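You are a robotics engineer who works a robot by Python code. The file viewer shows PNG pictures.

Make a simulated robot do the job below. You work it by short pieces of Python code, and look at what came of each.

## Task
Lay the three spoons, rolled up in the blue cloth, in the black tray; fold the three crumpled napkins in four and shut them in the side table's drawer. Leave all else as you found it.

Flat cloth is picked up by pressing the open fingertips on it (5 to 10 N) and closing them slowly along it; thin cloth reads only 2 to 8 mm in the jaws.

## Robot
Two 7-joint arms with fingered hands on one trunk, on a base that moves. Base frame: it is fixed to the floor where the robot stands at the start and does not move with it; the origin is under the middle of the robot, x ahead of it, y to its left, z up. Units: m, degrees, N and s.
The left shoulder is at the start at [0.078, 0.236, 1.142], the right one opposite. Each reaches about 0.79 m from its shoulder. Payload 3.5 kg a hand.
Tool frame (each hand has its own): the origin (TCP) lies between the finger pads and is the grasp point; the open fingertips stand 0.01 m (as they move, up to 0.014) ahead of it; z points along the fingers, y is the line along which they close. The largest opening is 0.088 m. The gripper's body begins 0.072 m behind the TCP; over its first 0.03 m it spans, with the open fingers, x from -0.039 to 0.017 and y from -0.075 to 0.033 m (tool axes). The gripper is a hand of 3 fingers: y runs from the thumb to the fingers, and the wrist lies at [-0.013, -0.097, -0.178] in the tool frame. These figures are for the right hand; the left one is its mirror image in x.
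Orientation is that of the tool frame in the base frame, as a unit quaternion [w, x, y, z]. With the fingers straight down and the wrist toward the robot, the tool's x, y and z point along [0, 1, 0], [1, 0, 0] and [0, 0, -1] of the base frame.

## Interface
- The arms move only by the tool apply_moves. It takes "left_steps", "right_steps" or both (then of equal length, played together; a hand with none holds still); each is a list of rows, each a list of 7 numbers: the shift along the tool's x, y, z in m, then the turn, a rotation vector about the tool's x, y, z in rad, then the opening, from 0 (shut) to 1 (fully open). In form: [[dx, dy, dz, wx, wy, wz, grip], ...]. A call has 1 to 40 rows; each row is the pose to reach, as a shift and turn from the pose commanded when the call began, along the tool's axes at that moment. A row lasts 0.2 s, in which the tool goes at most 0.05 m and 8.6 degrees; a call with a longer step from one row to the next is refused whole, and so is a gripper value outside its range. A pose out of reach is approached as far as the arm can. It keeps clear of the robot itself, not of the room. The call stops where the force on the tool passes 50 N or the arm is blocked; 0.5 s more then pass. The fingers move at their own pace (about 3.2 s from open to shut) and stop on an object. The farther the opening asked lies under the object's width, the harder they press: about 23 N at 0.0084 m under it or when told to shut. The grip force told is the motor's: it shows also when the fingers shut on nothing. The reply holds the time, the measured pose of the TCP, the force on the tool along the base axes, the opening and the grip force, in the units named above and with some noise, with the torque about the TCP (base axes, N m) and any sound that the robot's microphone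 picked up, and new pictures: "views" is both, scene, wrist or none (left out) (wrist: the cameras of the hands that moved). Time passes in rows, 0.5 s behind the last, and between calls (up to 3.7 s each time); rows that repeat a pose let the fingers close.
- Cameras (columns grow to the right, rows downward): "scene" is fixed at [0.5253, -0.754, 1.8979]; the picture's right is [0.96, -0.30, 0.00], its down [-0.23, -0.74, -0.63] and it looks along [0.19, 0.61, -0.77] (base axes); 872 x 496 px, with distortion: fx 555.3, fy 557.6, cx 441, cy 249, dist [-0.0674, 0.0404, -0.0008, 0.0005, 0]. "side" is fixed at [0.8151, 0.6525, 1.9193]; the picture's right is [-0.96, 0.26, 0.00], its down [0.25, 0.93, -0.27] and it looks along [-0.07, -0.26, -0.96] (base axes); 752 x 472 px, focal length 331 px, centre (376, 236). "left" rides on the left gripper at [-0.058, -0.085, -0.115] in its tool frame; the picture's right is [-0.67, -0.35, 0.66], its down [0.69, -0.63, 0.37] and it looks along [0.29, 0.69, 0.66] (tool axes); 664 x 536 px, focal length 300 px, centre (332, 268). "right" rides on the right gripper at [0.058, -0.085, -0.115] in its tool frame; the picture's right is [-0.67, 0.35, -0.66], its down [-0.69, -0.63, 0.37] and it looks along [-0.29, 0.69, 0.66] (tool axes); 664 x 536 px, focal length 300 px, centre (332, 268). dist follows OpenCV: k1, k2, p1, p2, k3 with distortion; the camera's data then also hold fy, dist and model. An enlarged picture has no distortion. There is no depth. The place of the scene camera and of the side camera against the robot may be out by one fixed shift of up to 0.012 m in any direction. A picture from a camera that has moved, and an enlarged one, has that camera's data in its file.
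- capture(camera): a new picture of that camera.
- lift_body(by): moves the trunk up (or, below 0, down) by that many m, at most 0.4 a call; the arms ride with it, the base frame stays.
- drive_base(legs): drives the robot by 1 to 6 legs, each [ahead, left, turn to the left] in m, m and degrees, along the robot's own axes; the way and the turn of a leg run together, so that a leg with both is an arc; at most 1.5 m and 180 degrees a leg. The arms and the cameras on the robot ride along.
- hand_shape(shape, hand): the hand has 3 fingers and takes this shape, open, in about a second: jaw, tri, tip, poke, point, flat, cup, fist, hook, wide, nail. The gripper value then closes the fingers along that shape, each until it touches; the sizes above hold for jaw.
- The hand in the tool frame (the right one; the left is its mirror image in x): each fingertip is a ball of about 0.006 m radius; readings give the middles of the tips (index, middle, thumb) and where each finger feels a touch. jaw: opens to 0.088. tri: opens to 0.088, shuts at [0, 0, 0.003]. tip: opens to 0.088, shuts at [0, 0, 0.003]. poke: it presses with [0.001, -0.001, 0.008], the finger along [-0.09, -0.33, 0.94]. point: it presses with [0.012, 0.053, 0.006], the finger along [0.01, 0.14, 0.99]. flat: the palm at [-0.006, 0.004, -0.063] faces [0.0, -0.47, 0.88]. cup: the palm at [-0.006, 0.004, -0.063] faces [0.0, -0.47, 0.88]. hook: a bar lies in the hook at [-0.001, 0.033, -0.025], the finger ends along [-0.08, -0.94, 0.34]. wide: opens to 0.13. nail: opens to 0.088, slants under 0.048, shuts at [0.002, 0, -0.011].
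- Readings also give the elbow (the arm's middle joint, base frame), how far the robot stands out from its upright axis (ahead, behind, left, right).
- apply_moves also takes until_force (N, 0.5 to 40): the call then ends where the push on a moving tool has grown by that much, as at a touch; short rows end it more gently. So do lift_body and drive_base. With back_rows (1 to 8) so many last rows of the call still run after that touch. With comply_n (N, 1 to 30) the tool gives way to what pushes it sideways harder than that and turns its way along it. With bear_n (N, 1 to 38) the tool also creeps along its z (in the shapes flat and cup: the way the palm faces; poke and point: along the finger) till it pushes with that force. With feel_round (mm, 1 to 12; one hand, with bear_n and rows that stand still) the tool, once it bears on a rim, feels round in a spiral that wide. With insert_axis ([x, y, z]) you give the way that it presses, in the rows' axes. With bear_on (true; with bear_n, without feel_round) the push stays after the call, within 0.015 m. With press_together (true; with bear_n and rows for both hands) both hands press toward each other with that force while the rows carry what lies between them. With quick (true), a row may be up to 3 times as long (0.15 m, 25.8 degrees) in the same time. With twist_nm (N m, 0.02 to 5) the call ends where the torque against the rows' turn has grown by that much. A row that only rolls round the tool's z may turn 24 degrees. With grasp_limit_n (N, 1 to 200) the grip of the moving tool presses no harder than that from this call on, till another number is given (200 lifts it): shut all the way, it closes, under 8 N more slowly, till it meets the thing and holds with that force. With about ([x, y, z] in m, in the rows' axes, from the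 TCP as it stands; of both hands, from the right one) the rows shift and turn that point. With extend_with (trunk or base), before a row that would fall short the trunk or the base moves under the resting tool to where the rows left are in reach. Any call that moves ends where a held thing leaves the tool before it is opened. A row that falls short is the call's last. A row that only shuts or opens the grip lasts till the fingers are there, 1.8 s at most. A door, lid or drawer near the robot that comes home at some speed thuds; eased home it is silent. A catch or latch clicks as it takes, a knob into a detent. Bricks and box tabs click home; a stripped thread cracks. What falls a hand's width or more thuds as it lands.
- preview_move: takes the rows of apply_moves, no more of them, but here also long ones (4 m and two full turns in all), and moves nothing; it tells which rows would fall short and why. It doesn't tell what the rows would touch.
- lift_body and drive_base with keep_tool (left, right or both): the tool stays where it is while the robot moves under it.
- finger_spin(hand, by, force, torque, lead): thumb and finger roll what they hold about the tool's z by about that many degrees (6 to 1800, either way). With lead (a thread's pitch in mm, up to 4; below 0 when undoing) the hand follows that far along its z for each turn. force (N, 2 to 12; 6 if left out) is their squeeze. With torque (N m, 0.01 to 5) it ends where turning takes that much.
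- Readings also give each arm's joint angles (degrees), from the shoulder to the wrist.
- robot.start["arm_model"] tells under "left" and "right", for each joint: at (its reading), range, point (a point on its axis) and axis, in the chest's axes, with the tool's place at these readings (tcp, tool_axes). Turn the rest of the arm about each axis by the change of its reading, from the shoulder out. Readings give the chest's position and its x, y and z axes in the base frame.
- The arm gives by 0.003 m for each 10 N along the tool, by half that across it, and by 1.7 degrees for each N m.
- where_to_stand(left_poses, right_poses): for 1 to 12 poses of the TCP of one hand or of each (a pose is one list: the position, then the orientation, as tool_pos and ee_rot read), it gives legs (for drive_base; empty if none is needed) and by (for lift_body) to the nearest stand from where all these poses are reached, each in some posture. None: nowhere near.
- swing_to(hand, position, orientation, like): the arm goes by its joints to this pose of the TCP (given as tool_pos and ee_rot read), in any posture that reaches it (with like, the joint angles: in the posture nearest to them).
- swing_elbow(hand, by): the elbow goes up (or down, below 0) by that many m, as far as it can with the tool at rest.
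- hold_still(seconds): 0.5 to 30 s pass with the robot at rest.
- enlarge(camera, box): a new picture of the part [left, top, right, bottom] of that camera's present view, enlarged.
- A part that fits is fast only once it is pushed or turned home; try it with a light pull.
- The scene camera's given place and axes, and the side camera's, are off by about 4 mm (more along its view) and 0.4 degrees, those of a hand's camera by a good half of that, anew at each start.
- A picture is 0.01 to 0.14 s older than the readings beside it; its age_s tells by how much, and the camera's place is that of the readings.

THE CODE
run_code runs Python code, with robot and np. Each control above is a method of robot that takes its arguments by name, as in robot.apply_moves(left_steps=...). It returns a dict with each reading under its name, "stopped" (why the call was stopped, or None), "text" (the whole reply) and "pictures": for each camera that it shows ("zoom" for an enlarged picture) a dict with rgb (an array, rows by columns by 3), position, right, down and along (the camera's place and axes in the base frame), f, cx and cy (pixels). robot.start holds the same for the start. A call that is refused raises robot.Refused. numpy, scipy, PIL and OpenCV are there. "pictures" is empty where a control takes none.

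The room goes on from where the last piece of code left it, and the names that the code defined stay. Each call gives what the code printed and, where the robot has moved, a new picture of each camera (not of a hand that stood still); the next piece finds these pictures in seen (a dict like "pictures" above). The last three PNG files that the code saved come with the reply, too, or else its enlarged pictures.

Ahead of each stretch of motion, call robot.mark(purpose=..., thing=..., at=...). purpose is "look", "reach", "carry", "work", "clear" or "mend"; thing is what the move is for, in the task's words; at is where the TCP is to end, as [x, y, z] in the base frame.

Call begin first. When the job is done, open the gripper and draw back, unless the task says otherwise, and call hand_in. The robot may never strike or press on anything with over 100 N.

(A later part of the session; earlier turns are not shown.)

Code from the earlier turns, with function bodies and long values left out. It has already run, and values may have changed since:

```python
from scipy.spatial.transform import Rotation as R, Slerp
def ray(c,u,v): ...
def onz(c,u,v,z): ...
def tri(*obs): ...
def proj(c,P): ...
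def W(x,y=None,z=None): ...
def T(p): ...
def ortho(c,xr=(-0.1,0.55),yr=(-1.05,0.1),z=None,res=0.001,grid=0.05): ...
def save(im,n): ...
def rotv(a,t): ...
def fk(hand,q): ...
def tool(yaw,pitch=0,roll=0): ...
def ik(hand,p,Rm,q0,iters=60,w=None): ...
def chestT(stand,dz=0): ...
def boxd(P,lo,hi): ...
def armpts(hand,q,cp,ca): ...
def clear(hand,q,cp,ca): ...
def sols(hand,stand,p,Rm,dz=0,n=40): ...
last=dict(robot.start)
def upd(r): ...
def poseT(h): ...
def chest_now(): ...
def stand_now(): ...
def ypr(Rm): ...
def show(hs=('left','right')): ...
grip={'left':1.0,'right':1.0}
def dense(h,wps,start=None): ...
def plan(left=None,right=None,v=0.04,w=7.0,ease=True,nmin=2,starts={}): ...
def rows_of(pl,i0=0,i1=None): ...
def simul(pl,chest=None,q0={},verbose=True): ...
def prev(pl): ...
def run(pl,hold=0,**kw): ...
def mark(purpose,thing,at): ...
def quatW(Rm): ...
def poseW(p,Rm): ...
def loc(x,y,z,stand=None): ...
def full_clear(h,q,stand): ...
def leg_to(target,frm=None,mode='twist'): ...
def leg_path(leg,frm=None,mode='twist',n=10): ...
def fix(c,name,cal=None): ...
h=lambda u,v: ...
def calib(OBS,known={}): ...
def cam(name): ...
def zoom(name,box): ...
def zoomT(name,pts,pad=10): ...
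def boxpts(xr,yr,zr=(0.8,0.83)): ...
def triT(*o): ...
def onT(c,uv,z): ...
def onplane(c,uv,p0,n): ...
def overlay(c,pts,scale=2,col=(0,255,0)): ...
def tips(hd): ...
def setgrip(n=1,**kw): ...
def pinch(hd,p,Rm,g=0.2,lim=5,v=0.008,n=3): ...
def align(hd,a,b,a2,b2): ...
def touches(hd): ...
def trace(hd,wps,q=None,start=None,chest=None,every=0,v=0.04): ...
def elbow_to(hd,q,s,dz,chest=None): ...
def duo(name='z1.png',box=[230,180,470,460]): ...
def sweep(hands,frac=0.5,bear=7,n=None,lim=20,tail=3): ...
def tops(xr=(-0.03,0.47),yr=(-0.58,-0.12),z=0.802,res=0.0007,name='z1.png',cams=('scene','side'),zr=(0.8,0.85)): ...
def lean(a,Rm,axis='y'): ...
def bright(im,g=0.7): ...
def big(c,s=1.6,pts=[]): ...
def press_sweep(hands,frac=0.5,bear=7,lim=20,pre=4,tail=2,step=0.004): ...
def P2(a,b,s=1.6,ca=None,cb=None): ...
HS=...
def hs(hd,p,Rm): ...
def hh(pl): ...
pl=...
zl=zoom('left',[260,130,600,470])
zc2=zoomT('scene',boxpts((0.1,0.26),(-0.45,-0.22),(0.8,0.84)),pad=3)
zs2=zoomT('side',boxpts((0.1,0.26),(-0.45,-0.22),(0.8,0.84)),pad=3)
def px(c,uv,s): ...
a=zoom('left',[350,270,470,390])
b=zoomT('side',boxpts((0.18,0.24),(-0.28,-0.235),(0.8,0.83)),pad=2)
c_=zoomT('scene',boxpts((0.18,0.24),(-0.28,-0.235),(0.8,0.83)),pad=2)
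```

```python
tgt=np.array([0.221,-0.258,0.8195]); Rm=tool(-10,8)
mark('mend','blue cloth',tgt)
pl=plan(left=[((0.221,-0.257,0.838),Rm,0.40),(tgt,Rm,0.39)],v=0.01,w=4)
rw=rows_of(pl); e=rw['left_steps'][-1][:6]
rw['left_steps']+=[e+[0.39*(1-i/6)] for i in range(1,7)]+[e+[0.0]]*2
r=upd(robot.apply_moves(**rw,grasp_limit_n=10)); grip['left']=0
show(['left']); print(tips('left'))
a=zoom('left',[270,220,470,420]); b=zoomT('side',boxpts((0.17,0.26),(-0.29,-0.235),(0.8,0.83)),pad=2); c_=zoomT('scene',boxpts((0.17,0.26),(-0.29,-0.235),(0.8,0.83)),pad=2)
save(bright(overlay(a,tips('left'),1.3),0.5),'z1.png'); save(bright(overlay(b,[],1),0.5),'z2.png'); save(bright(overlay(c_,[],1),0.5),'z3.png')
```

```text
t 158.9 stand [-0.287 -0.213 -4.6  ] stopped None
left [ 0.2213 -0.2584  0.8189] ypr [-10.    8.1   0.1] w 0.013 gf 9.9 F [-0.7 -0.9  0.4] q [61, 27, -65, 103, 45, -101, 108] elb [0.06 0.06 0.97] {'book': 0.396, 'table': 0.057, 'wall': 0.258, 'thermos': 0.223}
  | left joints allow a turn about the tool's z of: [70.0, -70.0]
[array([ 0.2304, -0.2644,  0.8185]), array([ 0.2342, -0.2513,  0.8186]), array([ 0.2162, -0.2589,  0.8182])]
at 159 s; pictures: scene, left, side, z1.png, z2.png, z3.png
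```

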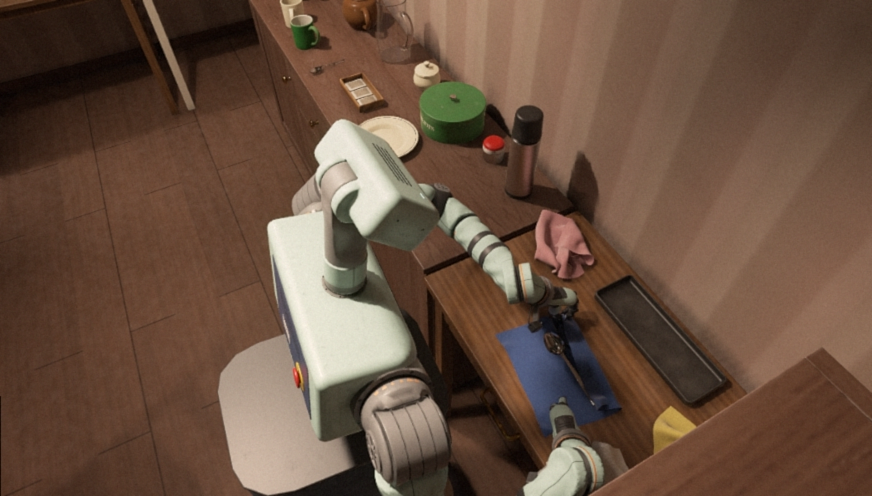

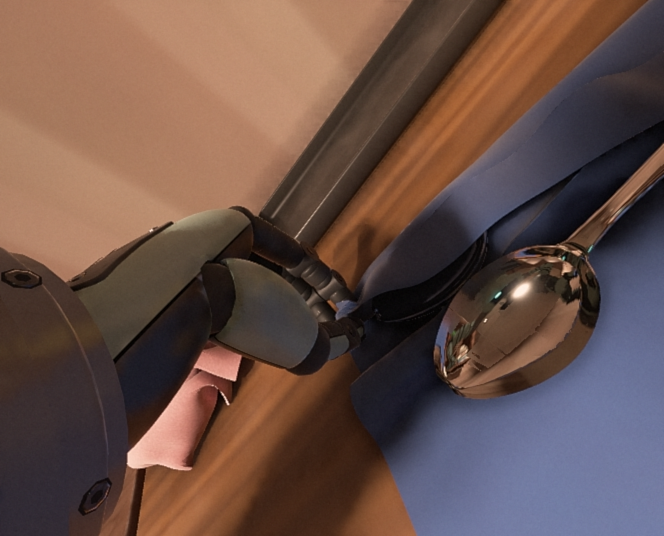

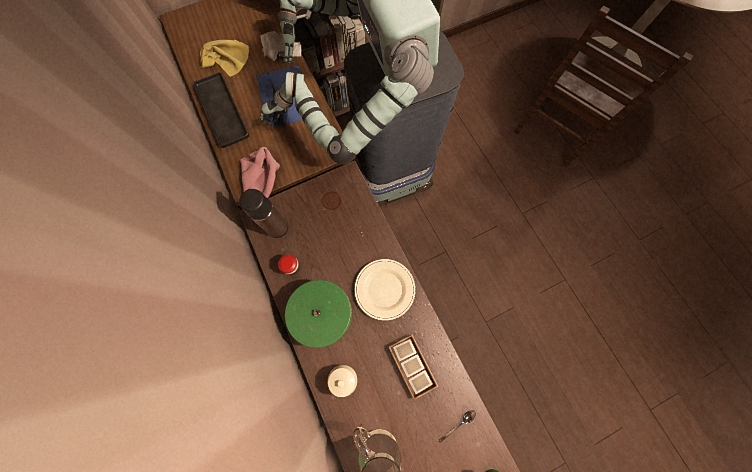

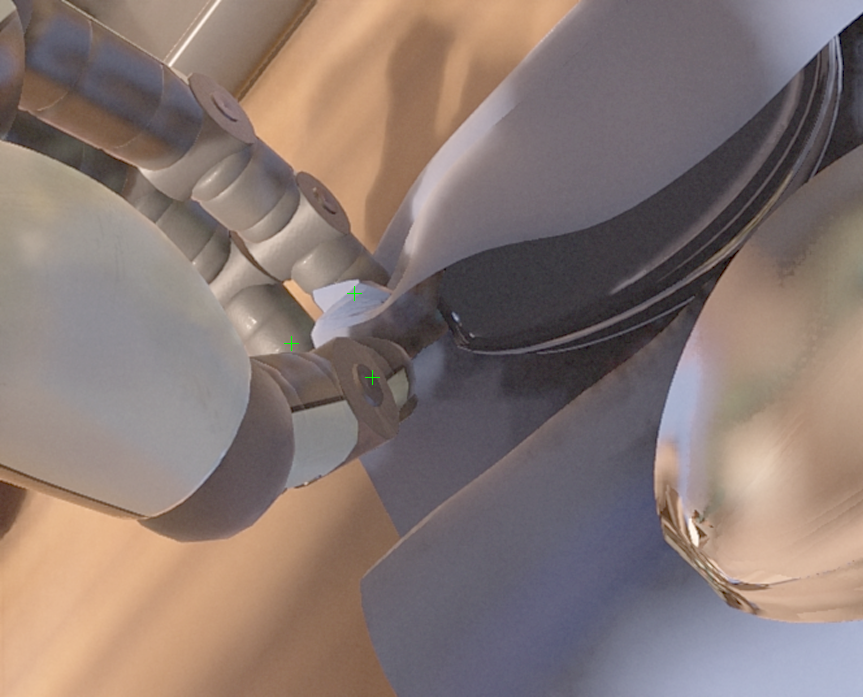

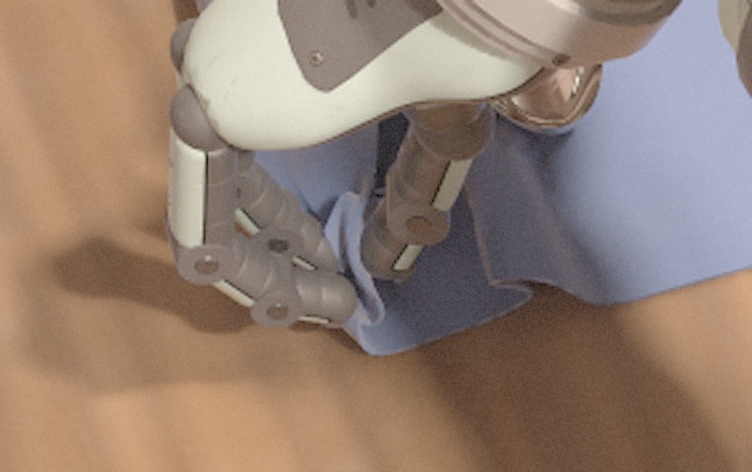

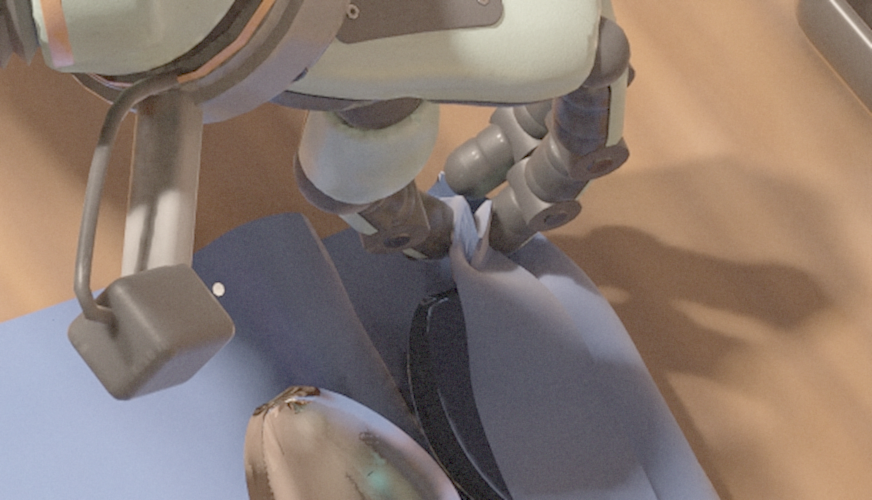

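```python
print(HS)
def leanY(a,Rm): return R.from_euler('x',-a,degrees=True).as_matrix()@Rm   # top toward +Y
print((leanY(20,tool(0))@np.array([0,0,-1])).round(2))
for yl,ly in ((-40,0),(-40,15),(-50,10),(-55,20),(-30,25),(-20,30)):
    RL=leanY(ly,tool(yl,8))
    pl=plan(left=[((0.24,-0.256,0.835),leanY(ly*.3,tool(-10+(yl+10)*.3,8)),0),((0.268,-0.254,0.832),leanY(ly*.7,tool(-10+(yl+10)*.7,8)),0),((0.29,-0.252,0.824),RL,0),((0.29,-0.252,0.824),RL,0),((0.29,-0.252,0.824),RL,0)],
            right=[((0.10,-0.43,0.855),lean(14,tool(45,4)),0.3),((0.14,-0.38,0.85),lean(7,tool(22,4)),0.3),((0.165,-0.346,0.84),tool(3,3),0.3),((0.165,-0.346,0.81),tool(3,3),0.3),((0.235,-0.346,0.825),tool(12,3),0.3)],v=0.02)
    print(yl,ly); hh(pl); simul(pl)
```

```text
[((0, -0.02, -0.085), 0.03), ((0, 0.025, -0.07), 0.022), ((0, 0.04, -0.035), 0.02), ((0.005, -0.035, -0.06), 0.022), ((0, -0.035, -0.025), 0.014), ((-0.005, -0.06, -0.125), 0.04), ((0.058, -0.085, -0.115), 0.022), ((-0.013, -0.097, -0.178), 0.05), ((0, 0, -0.002), 0.015)]
[0.   0.34 0.94]
-40 0
hand-hand 0.038 lowest body {'left': 0.825, 'right': 0.819}
left rows 17 bad [] {'book': 0.395, 'table': 0.054, 'wall': 0.177, 'thermos': 0.189} q end [ 70.  36. -69.  87.  55. -53.  57.] elb [0.08 0.09 1.03] max dq 6.0
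right rows 17 bad [] {'book': 0.046, 'table': 0.048, 'wall': 0.234, 'thermos': 0.441} q end [  30.   -4.   -6.  104.   31. -102.   30.] elb [-0.11 -0.43  0.86] max dq 8.0
-40 15
hand-hand 0.047 lowest body {'left': 0.823, 'right': 0.819}
left rows 17 bad [] {'book': 0.395, 'table': 0.049, 'wall': 0.177, 'thermos': 0.181} q end [ 66.  40. -70.  89.  46. -33.  60.] elb [0.07 0.12 1.02] max dq 8.0
right rows 17 bad [] {'book': 0.046, 'table': 0.048, 'wall': 0.234, 'thermos': 0.441} q end [  30.   -4.   -6.  104.   31. -102.   30.] elb [-0.11 -0.43  0.86] max dq 8.0
-50 10
hand-hand 0.038 lowest body {'left': 0.825, 'right': 0.819}
left rows 17 bad [] {'book': 0.395, 'table': 0.052, 'wall': 0.172, 'thermos': 0.17} q end [ 72.  41. -77.  85.  62. -27.  39.] elb [0.08 0.11 1.05] max dq 9.0
right rows 17 bad [] {'book': 0.046, 'table': 0.048, 'wall': 0.234, 'thermos': 0.441} q end [  30.   -4.   -6.  104.   31. -102.   30.] elb [-0.11 -0.43  0.86] max dq 8.0
-55 20
hand-hand 0.043 lowest body {'left': 0.818, 'right': 0.819}
left rows 17 bad [] {'book': 0.395, 'table': 0.042, 'wall': 0.169, 'thermos': 0.155} q end [ 79.  43. -94.  82.  57.   1.  39.] elb [0.09 0.11 1.08] max dq 13.0
right rows 17 bad [] {'book': 0.046, 'table': 0.048, 'wall': 0.234, 'thermos': 0.441} q end [  30.   -4.   -6.  104.   31. -102.   30.] elb [-0.11 -0.43  0.86] max dq 8.0
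-30 25
hand-hand 0.06 lowest body {'left': 0.82, 'right': 0.819}
left rows 17 bad [] {'book': 0.395, 'table': 0.042, 'wall': 0.182, 'thermos': 0.191} q end [ 59.  40. -65.  90.  32. -33.  78.] elb [0.05 0.13 0.99] max dq 8.0
right rows 17 bad [] {'book': 0.046, 'table': 0.048, 'wall': 0.234, 'thermos': 0.441} q end [  30.   -4.   -6.  104.   31. -102.   30.] elb [-0.11 -0.43  0.86] max dq 8.0
-20 30
hand-hand 0.056 lowest body {'left': 0.821, 'right': 0.819}
left rows 17 bad [] {'book': 0.395, 'table': 0.04, 'wall': 0.185, 'thermos': 0.202} q end [ 55.  38. -60.  92.  28. -40.  91.] elb [0.04 0.12 0.98] max dq 7.0
right rows 17 bad [] {'book': 0.046, 'table': 0.048, 'wall': 0.234, 'thermos': 0.441} q end [  30.   -4.   -6.  104.   31. -102.   30.] elb [-0.11 -0.43  0.86] max dq 8.0
at 159 s; pictures: none, as the robot has not moved
```

```python
yl,ly=-25,20
RL=leanY(ly,tool(yl,8))
mark('mend','loose spoon',(0.165,-0.346,0.84))
upd(robot.hand_shape(shape='nail',hand='right')); grip['right']=1.0
pl=plan(left=[((0.24,-0.256,0.835),leanY(ly*.3,tool(-10+(yl+10)*.3,8)),0),((0.266,-0.254,0.832),leanY(ly*.7,tool(-10+(yl+10)*.7,8)),0),((0.288,-0.252,0.825),RL,0)],
        right=[((0.10,-0.43,0.858),lean(14,tool(45,4)),0.7),((0.14,-0.38,0.855),lean(7,tool(22,4)),0.4),((0.165,-0.346,0.845),tool(0,3),0.22)],v=0.015)
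hh(pl); simul(pl)
r=run(pl,hold=1); show(); print(tips('left'),tips('right'))
zl=zoom('left',[260,130,660,530]); zr=zoom('right',[100,150,460,510])
save(np.concatenate([bright(overlay(zl,tips('left'),1),0.6),bright(overlay(zr,tips('right'),1),0.6)],1),'z1.png')
zc2=zoomT('scene',boxpts((0.1,0.3),(-0.47,-0.22),(0.8,0.84)),pad=3); save(big(zc2,1.3),'z2.png')
zs2=zoomT('side',boxpts((0.1,0.3),(-0.47,-0.22),(0.8,0.84)),pad=3); save(big(zs2,1.3),'z3.png')
```

```text
hand-hand 0.072 lowest body {'left': 0.824, 'right': 0.852}
left rows 14 bad [] {'book': 0.395, 'table': 0.049, 'wall': 0.185, 'thermos': 0.199} q end [ 60.  38. -64.  93.  35. -46.  83.] elb [0.05 0.12 0.99] max dq 5.0
right rows 14 bad [] {'book': 0.046, 'table': 0.077, 'wall': 0.305, 'thermos': 0.454} q end [  19.  -12.  -11.  121.   20. -113.   41.] elb [-0.17 -0.39  0.85] max dq 7.0
t 164.3 stand [-0.287 -0.213 -4.6  ] stopped None
left [ 0.2877 -0.2513  0.8249] ypr [-21.5  16.1 -18.9] w 0.0083 gf 9.8 F [-2.9  0.1 -1.8] q [59, 38, -63, 94, 35, -46, 82] elb [0.05 0.12 0.99] {'book': 0.487, 'table': 0.051, 'wall': 0.188, 'thermos': 0.199}
right [ 0.166  -0.3465  0.8453] ypr [ 0.1  3.1 -0.3] w 0.0187 gf 0.1 F [-1.4 -1.9 -2.1] q [26, 9, -23, 122, 37, -119, 67] elb [-0.14 -0.49  0.85] {'book': 0.148, 'table': 0.071, 'wall': 0.307, 'thermos': 0.455}
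  | left joints allow a turn about the tool's z of: [120.0, -110.0]
  | right joints allow a turn about the tool's z of: [30.0, -310.0]
[array([ 0.2941, -0.2599,  0.8256]), array([ 0.2981, -0.2461,  0.8234]), array([ 0.2845, -0.2501,  0.8238])] [array([ 0.1809, -0.3448,  0.8561]), array([ 0.161 , -0.3537,  0.8853]), array([ 0.1493, -0.3448,  0.8557])]
at 164 s; pictures: scene, right, left, side, z1.png, z2.png, z3.png
```

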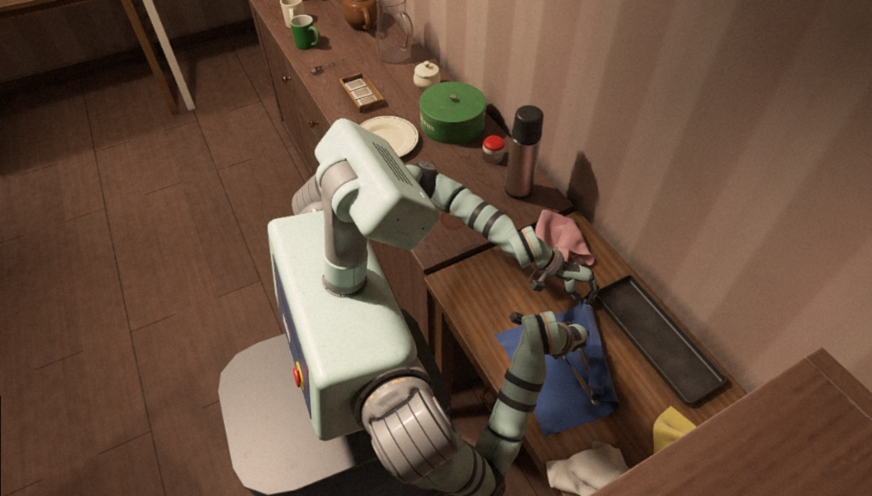

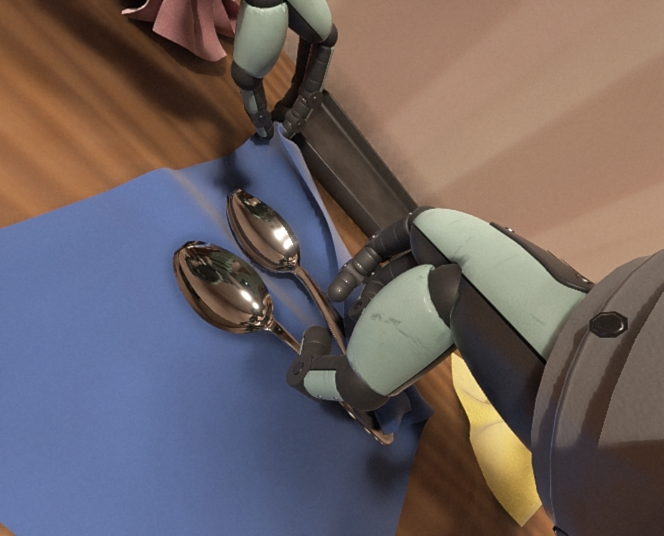

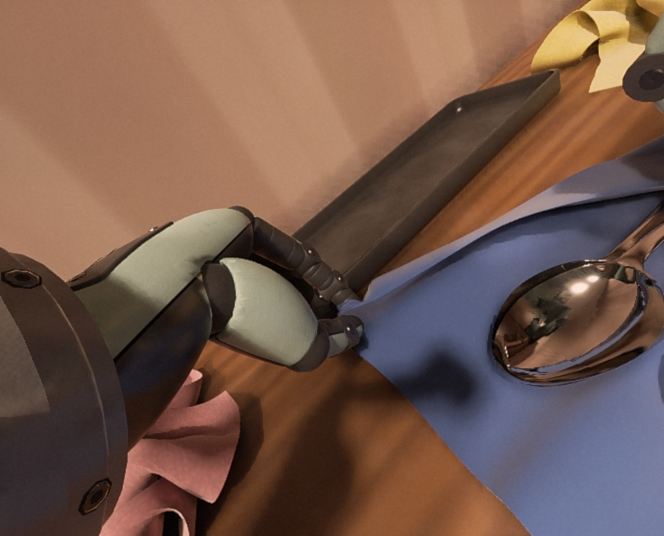

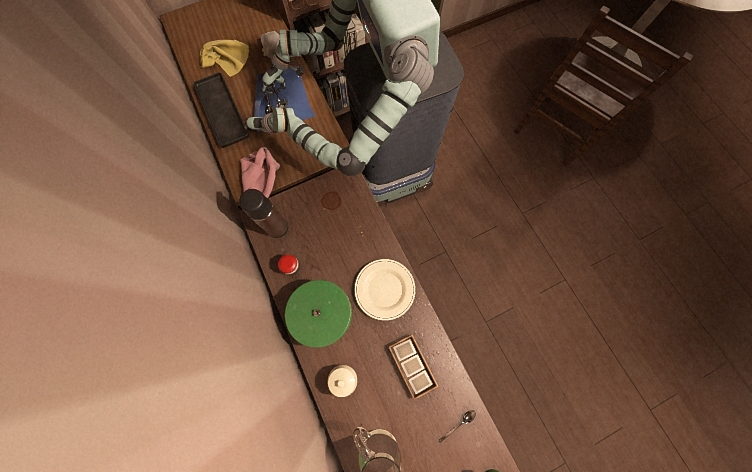

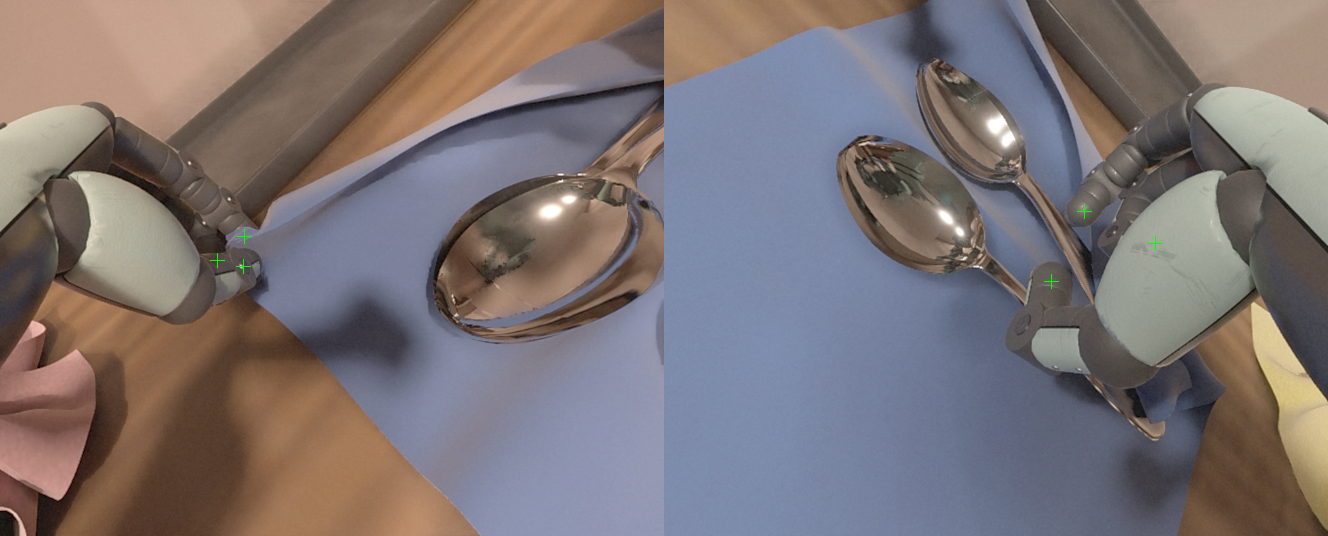

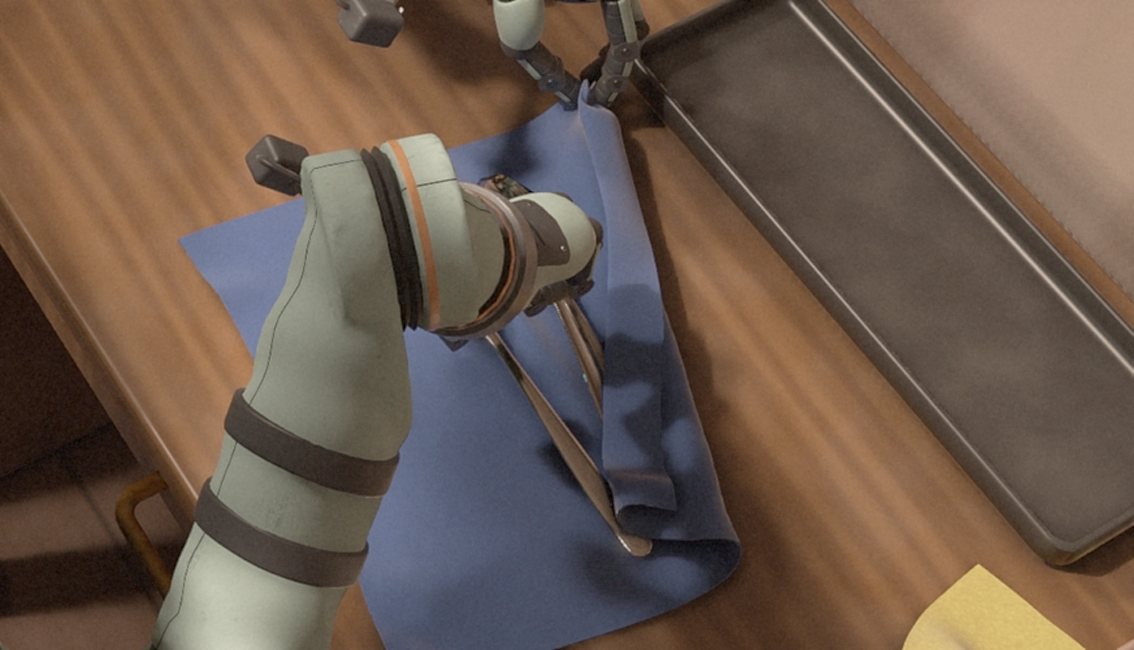

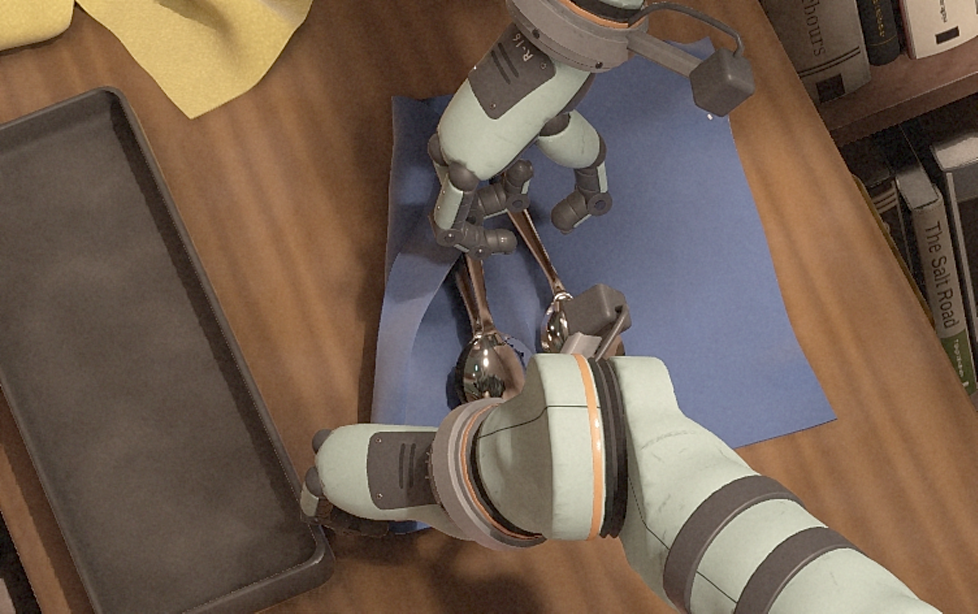

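```python
print('third junction',triT(px(zr,(985-664,260),1),px(zs2,(558,296),1.3)))
print('stack junction',triT(px(zr,(1020-664,178),1),px(zs2,(487,333),1.3),px(zl,(622,176),1)))
print('stack tip',triT(px(zr,(932-664,60),1),px(zl,(440,312),1)))
print('third end',triT(px(zr,(1158-664,438),1),px(zc2,(646,553),1.3)))
print('third tip', onT(zr,(852-664,139),0.815))
print('third neck2',triT(px(zr,(1022-664,291),1),px(zs2,(540,255),1.3)), onT(zc2,(505/1.3,355/1.3),0.82))
print('flap right fold', triT(px(zr,(1152-664,420),1),px(zc2,(622,530),1.3)))
print('cloth FL',onT(zs2,(836/1.3,420/1.3),0.802),onT(zc2,(178/1.3,240/1.3),0.802),'FR',onT(zs2,(708/1.3,38/1.3),0.802))
save(np.concatenate([ortho(zr,(0.12,0.29),(-0.48,-0.22),z=0.815,res=0.0003),ortho(zs2,(0.12,0.29),(-0.48,-0.22),z=0.815,res=0.0003)],1),'z1.png')
save(ortho(zc2,(0.12,0.29),(-0.50,-0.22),z=0.812,res=0.0003),'z2.png')
```

```text
third junction (array([ 0.1667, -0.3377,  0.8157]), [0.0004, 0.0004])
stack junction (array([ 0.2069, -0.3307,  0.819 ]), [0.0005, 0.001, 0.0011])
stack tip (array([ 0.2215, -0.2707,  0.8183]), [0.0009, 0.0009])
third end (array([ 0.1663, -0.4633,  0.8018]), [0.0012, 0.0012])
third tip [ 0.168  -0.2742  0.815 ]
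third neck2 (array([ 0.1652, -0.3569,  0.8216]), [0.0028, 0.0028]) [ 0.1625 -0.3557  0.82  ]
flap right fold (array([ 0.1644, -0.4497,  0.8074]), [0.0019, 0.0019])
cloth FL [ 0.066  -0.2166  0.802 ] [ 0.0639 -0.2186  0.802 ] FR [ 0.0327 -0.4663  0.802 ]
at 164 s; pictures: z1.png, z2.png
```

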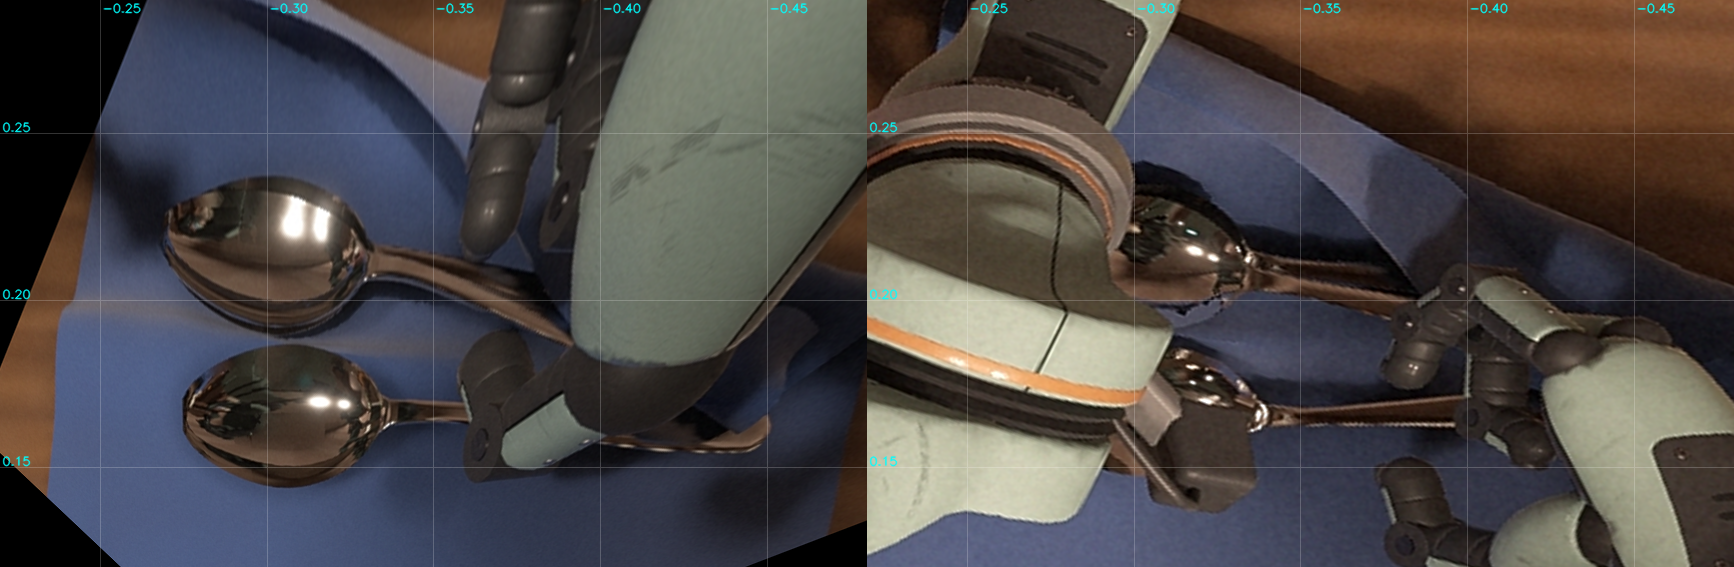

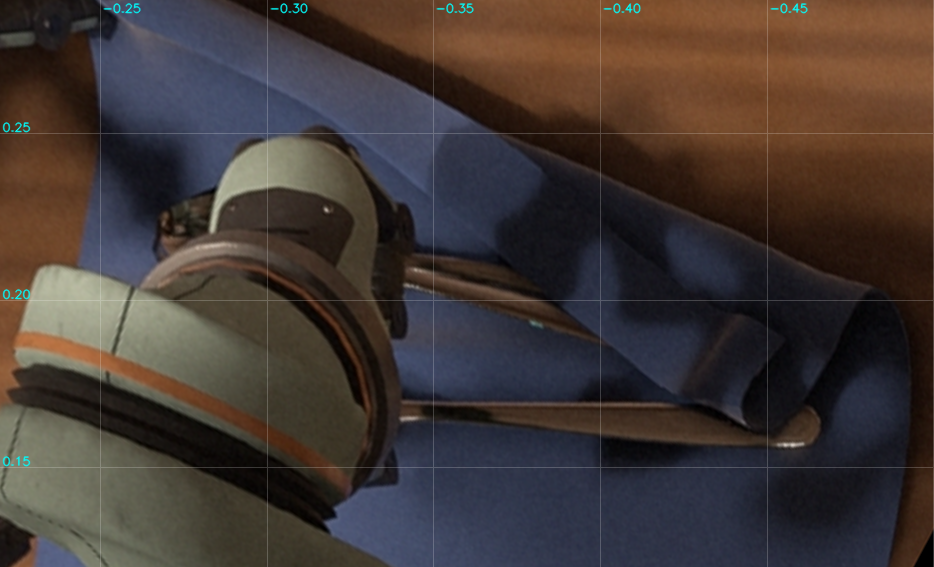

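```python
tgt=np.array([0.1668,-0.3475,0.8087])
mark('mend','loose spoon',tgt)
r=pinch('right',tgt,tool(0,3),g=0.2,lim=5,v=0.01,n=3)
show(); print(tips('right'))
zr=zoom('right',[200,180,460,440]); save(bright(overlay(zr,tips('right'),1.3),0.6),'z1.png')
zc2=zoomT('scene',boxpts((0.1,0.3),(-0.47,-0.27),(0.8,0.84)),pad=3); save(big(zc2,1.3),'z2.png')
```

```text
t 167.3 stand [-0.287 -0.213 -4.6  ] stopped None
left [ 0.2876 -0.2514  0.825 ] ypr [-21.5  16.1 -18.9] w 0.0083 gf 9.6 F [-3.3 -0.4 -2.6] q [59, 38, -63, 94, 35, -46, 82] elb [0.05 0.12 0.99] {'book': 0.486, 'table': 0.052, 'wall': 0.188, 'thermos': 0.199}
right [ 0.1667 -0.3481  0.8088] ypr [-0.3  3.2  0.1] w 0.0014 gf 5.3 F [-0.5 -1.3 -0.6] q [24, 15, -29, 119, 34, -109, 70] elb [-0.14 -0.52  0.85] {'book': 0.115, 'table': 0.05, 'wall': 0.306, 'thermos': 0.456}
  | right_touch: [[0.0031, -0.0004, -0.0096], -, [0.0031, -0.0045, -0.0078]]
  | right joints allow a turn about the tool's z of: [40.0, -300.0]
[array([ 0.1706, -0.3455,  0.8198]), array([ 0.1611, -0.3547,  0.8533]), array([ 0.1551, -0.3463,  0.8207])]
at 167 s; pictures: scene, right, side, z1.png, z2.png
```

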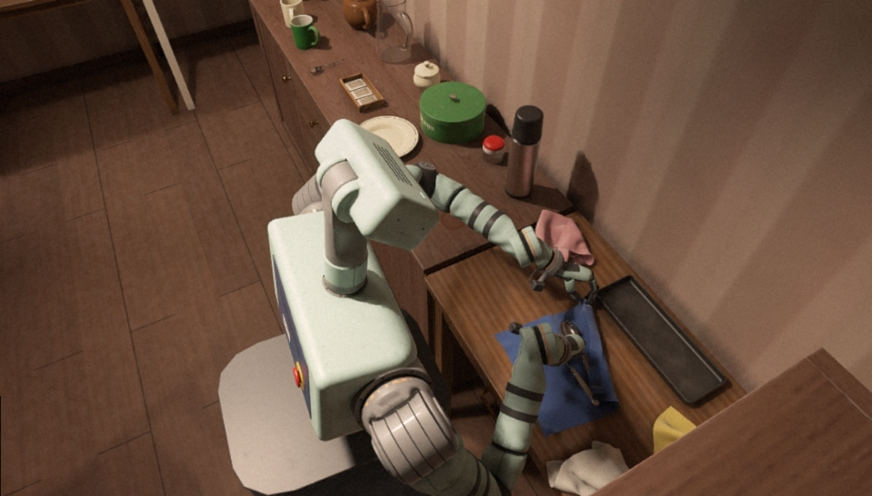

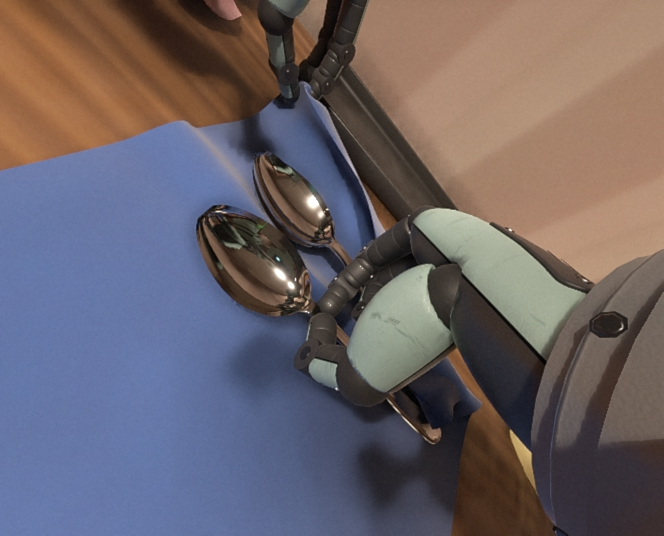

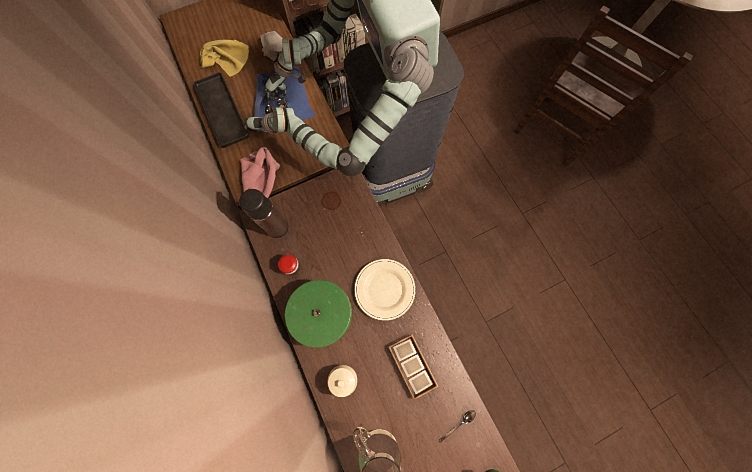

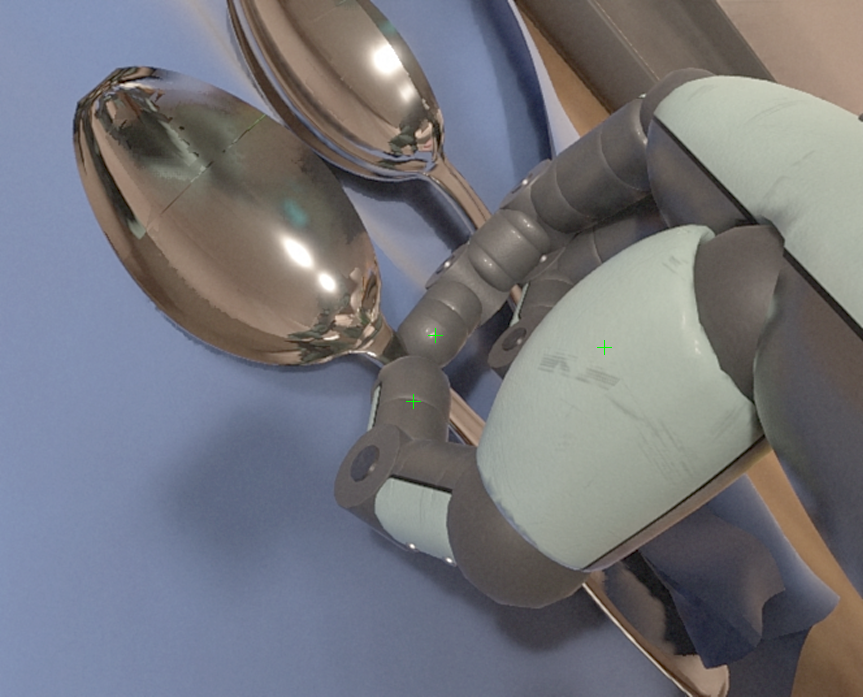

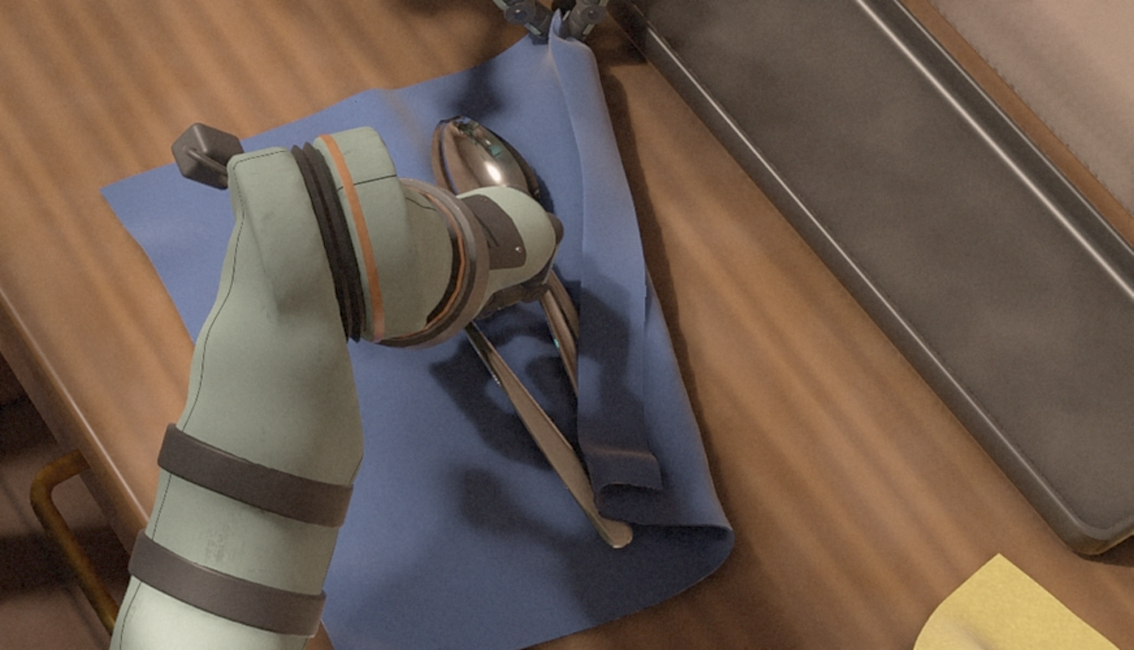

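```python
tgt=np.array([0.2105,-0.3415,0.8165])
mark('mend','loose spoon',tgt)
pl=plan(right=[((0.168,-0.348,0.820),leanY(-4,tool(0,3)),0),((0.181,-0.346,0.829),leanY(-8,tool(-4,3)),0),((0.202,-0.343,0.828),leanY(-7,tool(-9,3)),0),(tgt,leanY(-2,tool(-11,3)),0)],v=0.007,w=3)
hh(pl); simul(pl)
r=run(pl); show(); print(tips('right'))
zl=zoom('left',[380,130,664,414]); zr=zoom('right',[200,180,480,460])
save(np.concatenate([bright(overlay(zl,tips('left'),1),0.6),bright(overlay(zr,tips('right'),1),0.6)],1),'z1.png')
zc2=zoomT('scene',boxpts((0.1,0.3),(-0.47,-0.27),(0.8,0.84)),pad=3); save(big(zc2,1.3),'z2.png')
zs2=zoomT('side',boxpts((0.1,0.3),(-0.47,-0.27),(0.8,0.84)),pad=3); save(big(zs2,1.3),'z3.png')
```

```text
hand-hand 0.017 lowest body {'right': 0.818}
right rows 11 bad [] {'book': 0.112, 'table': 0.047, 'wall': 0.259, 'thermos': 0.41} q end [  31.   10.  -26.  108.   30. -111.   77.] elb [-0.11 -0.49  0.86] max dq 2.0
t 169.8 stand [-0.287 -0.213 -4.6  ] stopped None
left [ 0.2877 -0.2513  0.825 ] ypr [-21.5  16.1 -18.9] w 0.0083 gf 10.1 F [-2.2 -0.6 -2.7] q [59, 38, -63, 94, 35, -46, 82] elb [0.05 0.12 0.99] {'book': 0.486, 'table': 0.051, 'wall': 0.188, 'thermos': 0.199}
right [ 0.2108 -0.3407  0.8165] ypr [-10.9   2.7   1.9] w 0.0007 gf 4.9 F [-1.  -0.7 -1. ] q [32, 12, -28, 109, 33, -113, 81] elb [-0.1  -0.5   0.87] {'book': 0.134, 'table': 0.054, 'wall': 0.261, 'thermos': 0.409}
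  | right_touch: [[0.004, 0.0007, -0.0083], -, [0.002, -0.0066, -0.0068]]
  | right joints allow a turn about the tool's z of: [40.0, -310.0]
[array([ 0.2141, -0.3378,  0.8274]), array([ 0.2049, -0.3486,  0.8637]), array([ 0.1997, -0.3373,  0.8285])]
at 170 s; pictures: scene, right, side, z1.png, z2.png, z3.png
```

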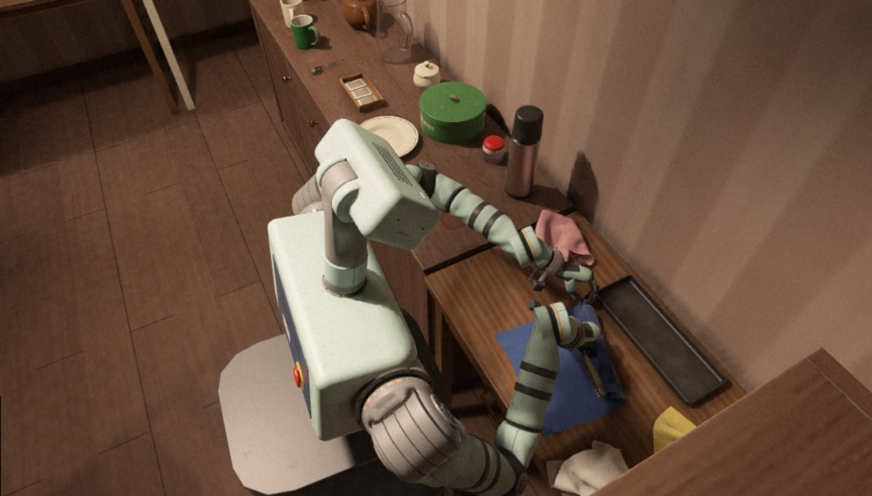

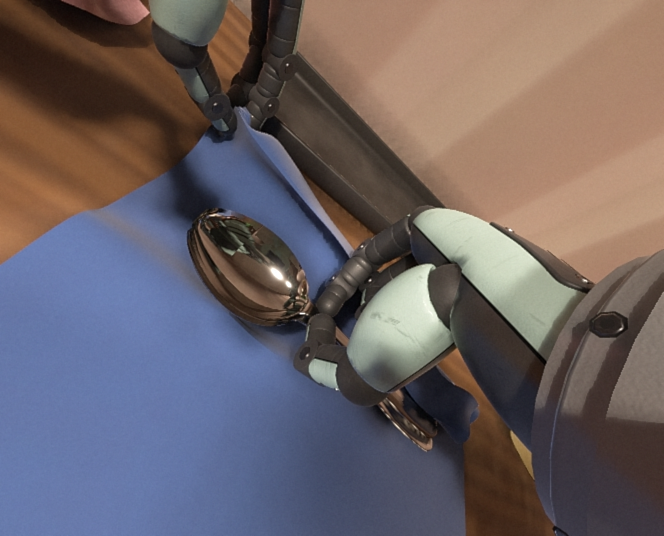

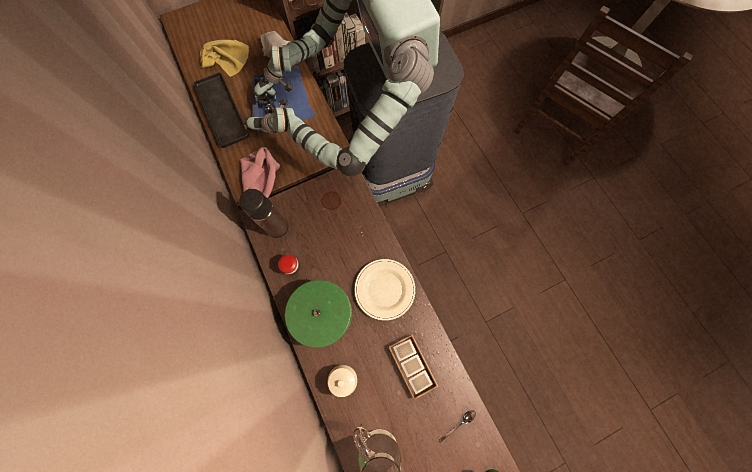

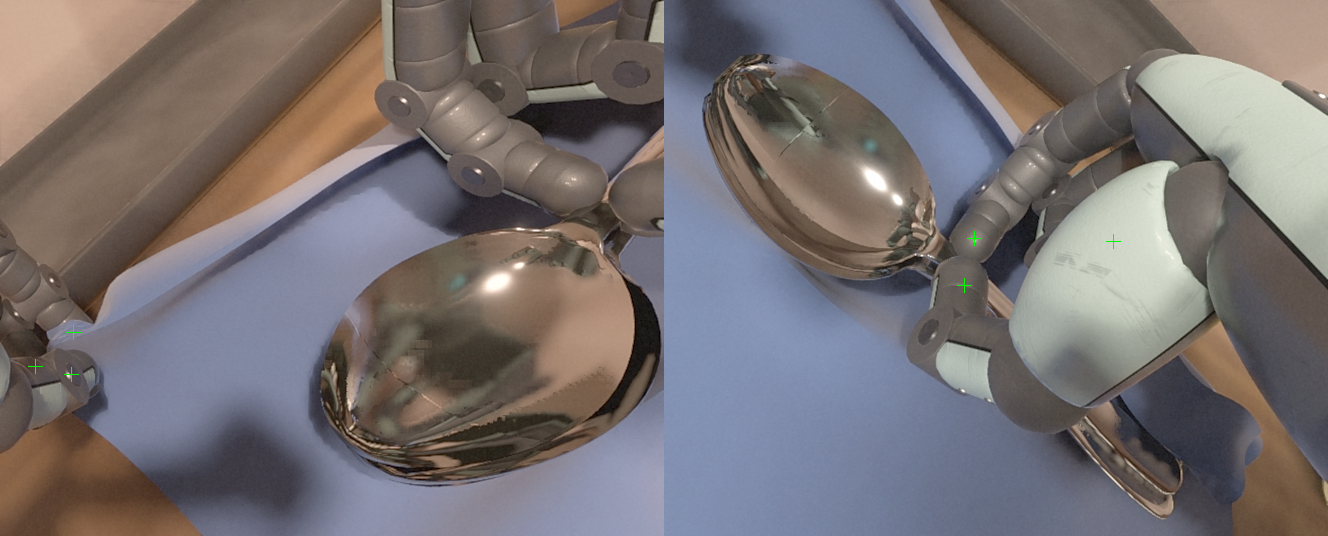

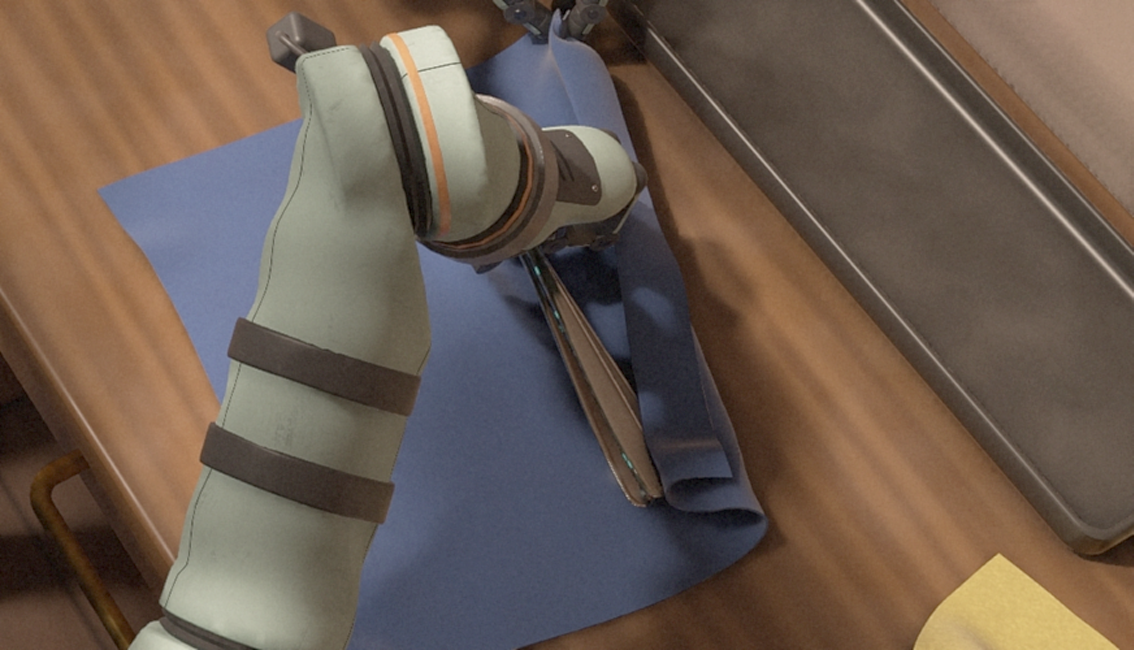

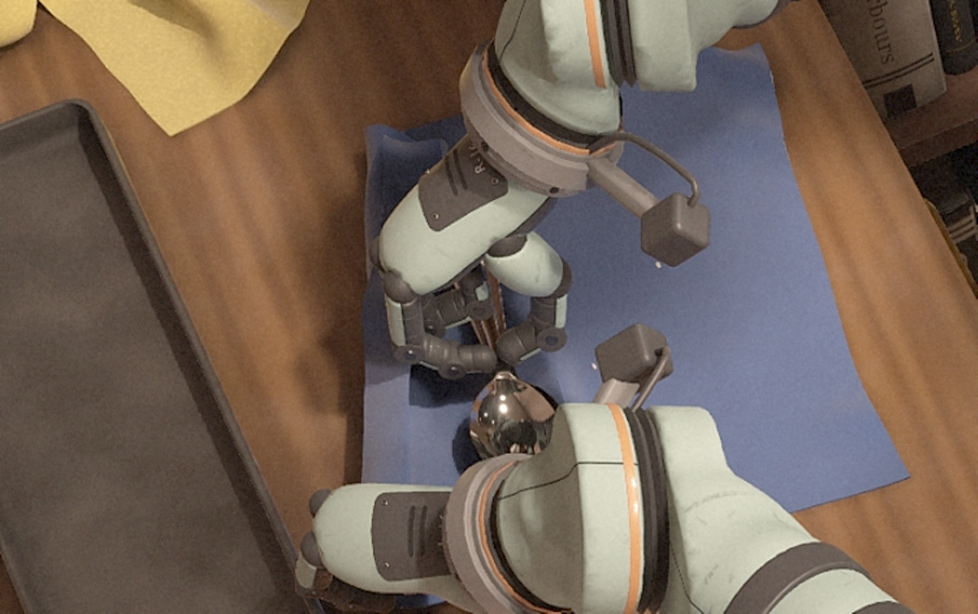

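```python
p,Rm=poseT('right')
wps=[(p+[0,0,-0.001],Rm,0.10),(p+[0,0,0.0],Rm,0.22),(p+[0,-0.003,0.022],Rm,0.3),((0.21,-0.40,0.856),tool(-2,6),0.55),((0.208,-0.45,0.856),tool(4,10),0.7)]
pl=plan(right=wps,v=[0.001,0.001,0.011,0.025,0.025])
hh(pl); simul(pl); print(pl['right'][2].round(2))
```

```text
hand-hand 0.017 lowest body {'right': 0.825}
right rows 10 bad [] {'book': 0.024, 'table': 0.053, 'wall': 0.258, 'thermos': 0.409} q end [ 26.  33. -17. 119.  47. -93.  57.] elb [-0.14 -0.61  0.89] max dq 7.0
[0.   0.04 0.13 0.23 0.27 0.32 0.42 0.52 0.61 0.67 0.7 ]
at 170 s; pictures: none, as the robot has not moved
```

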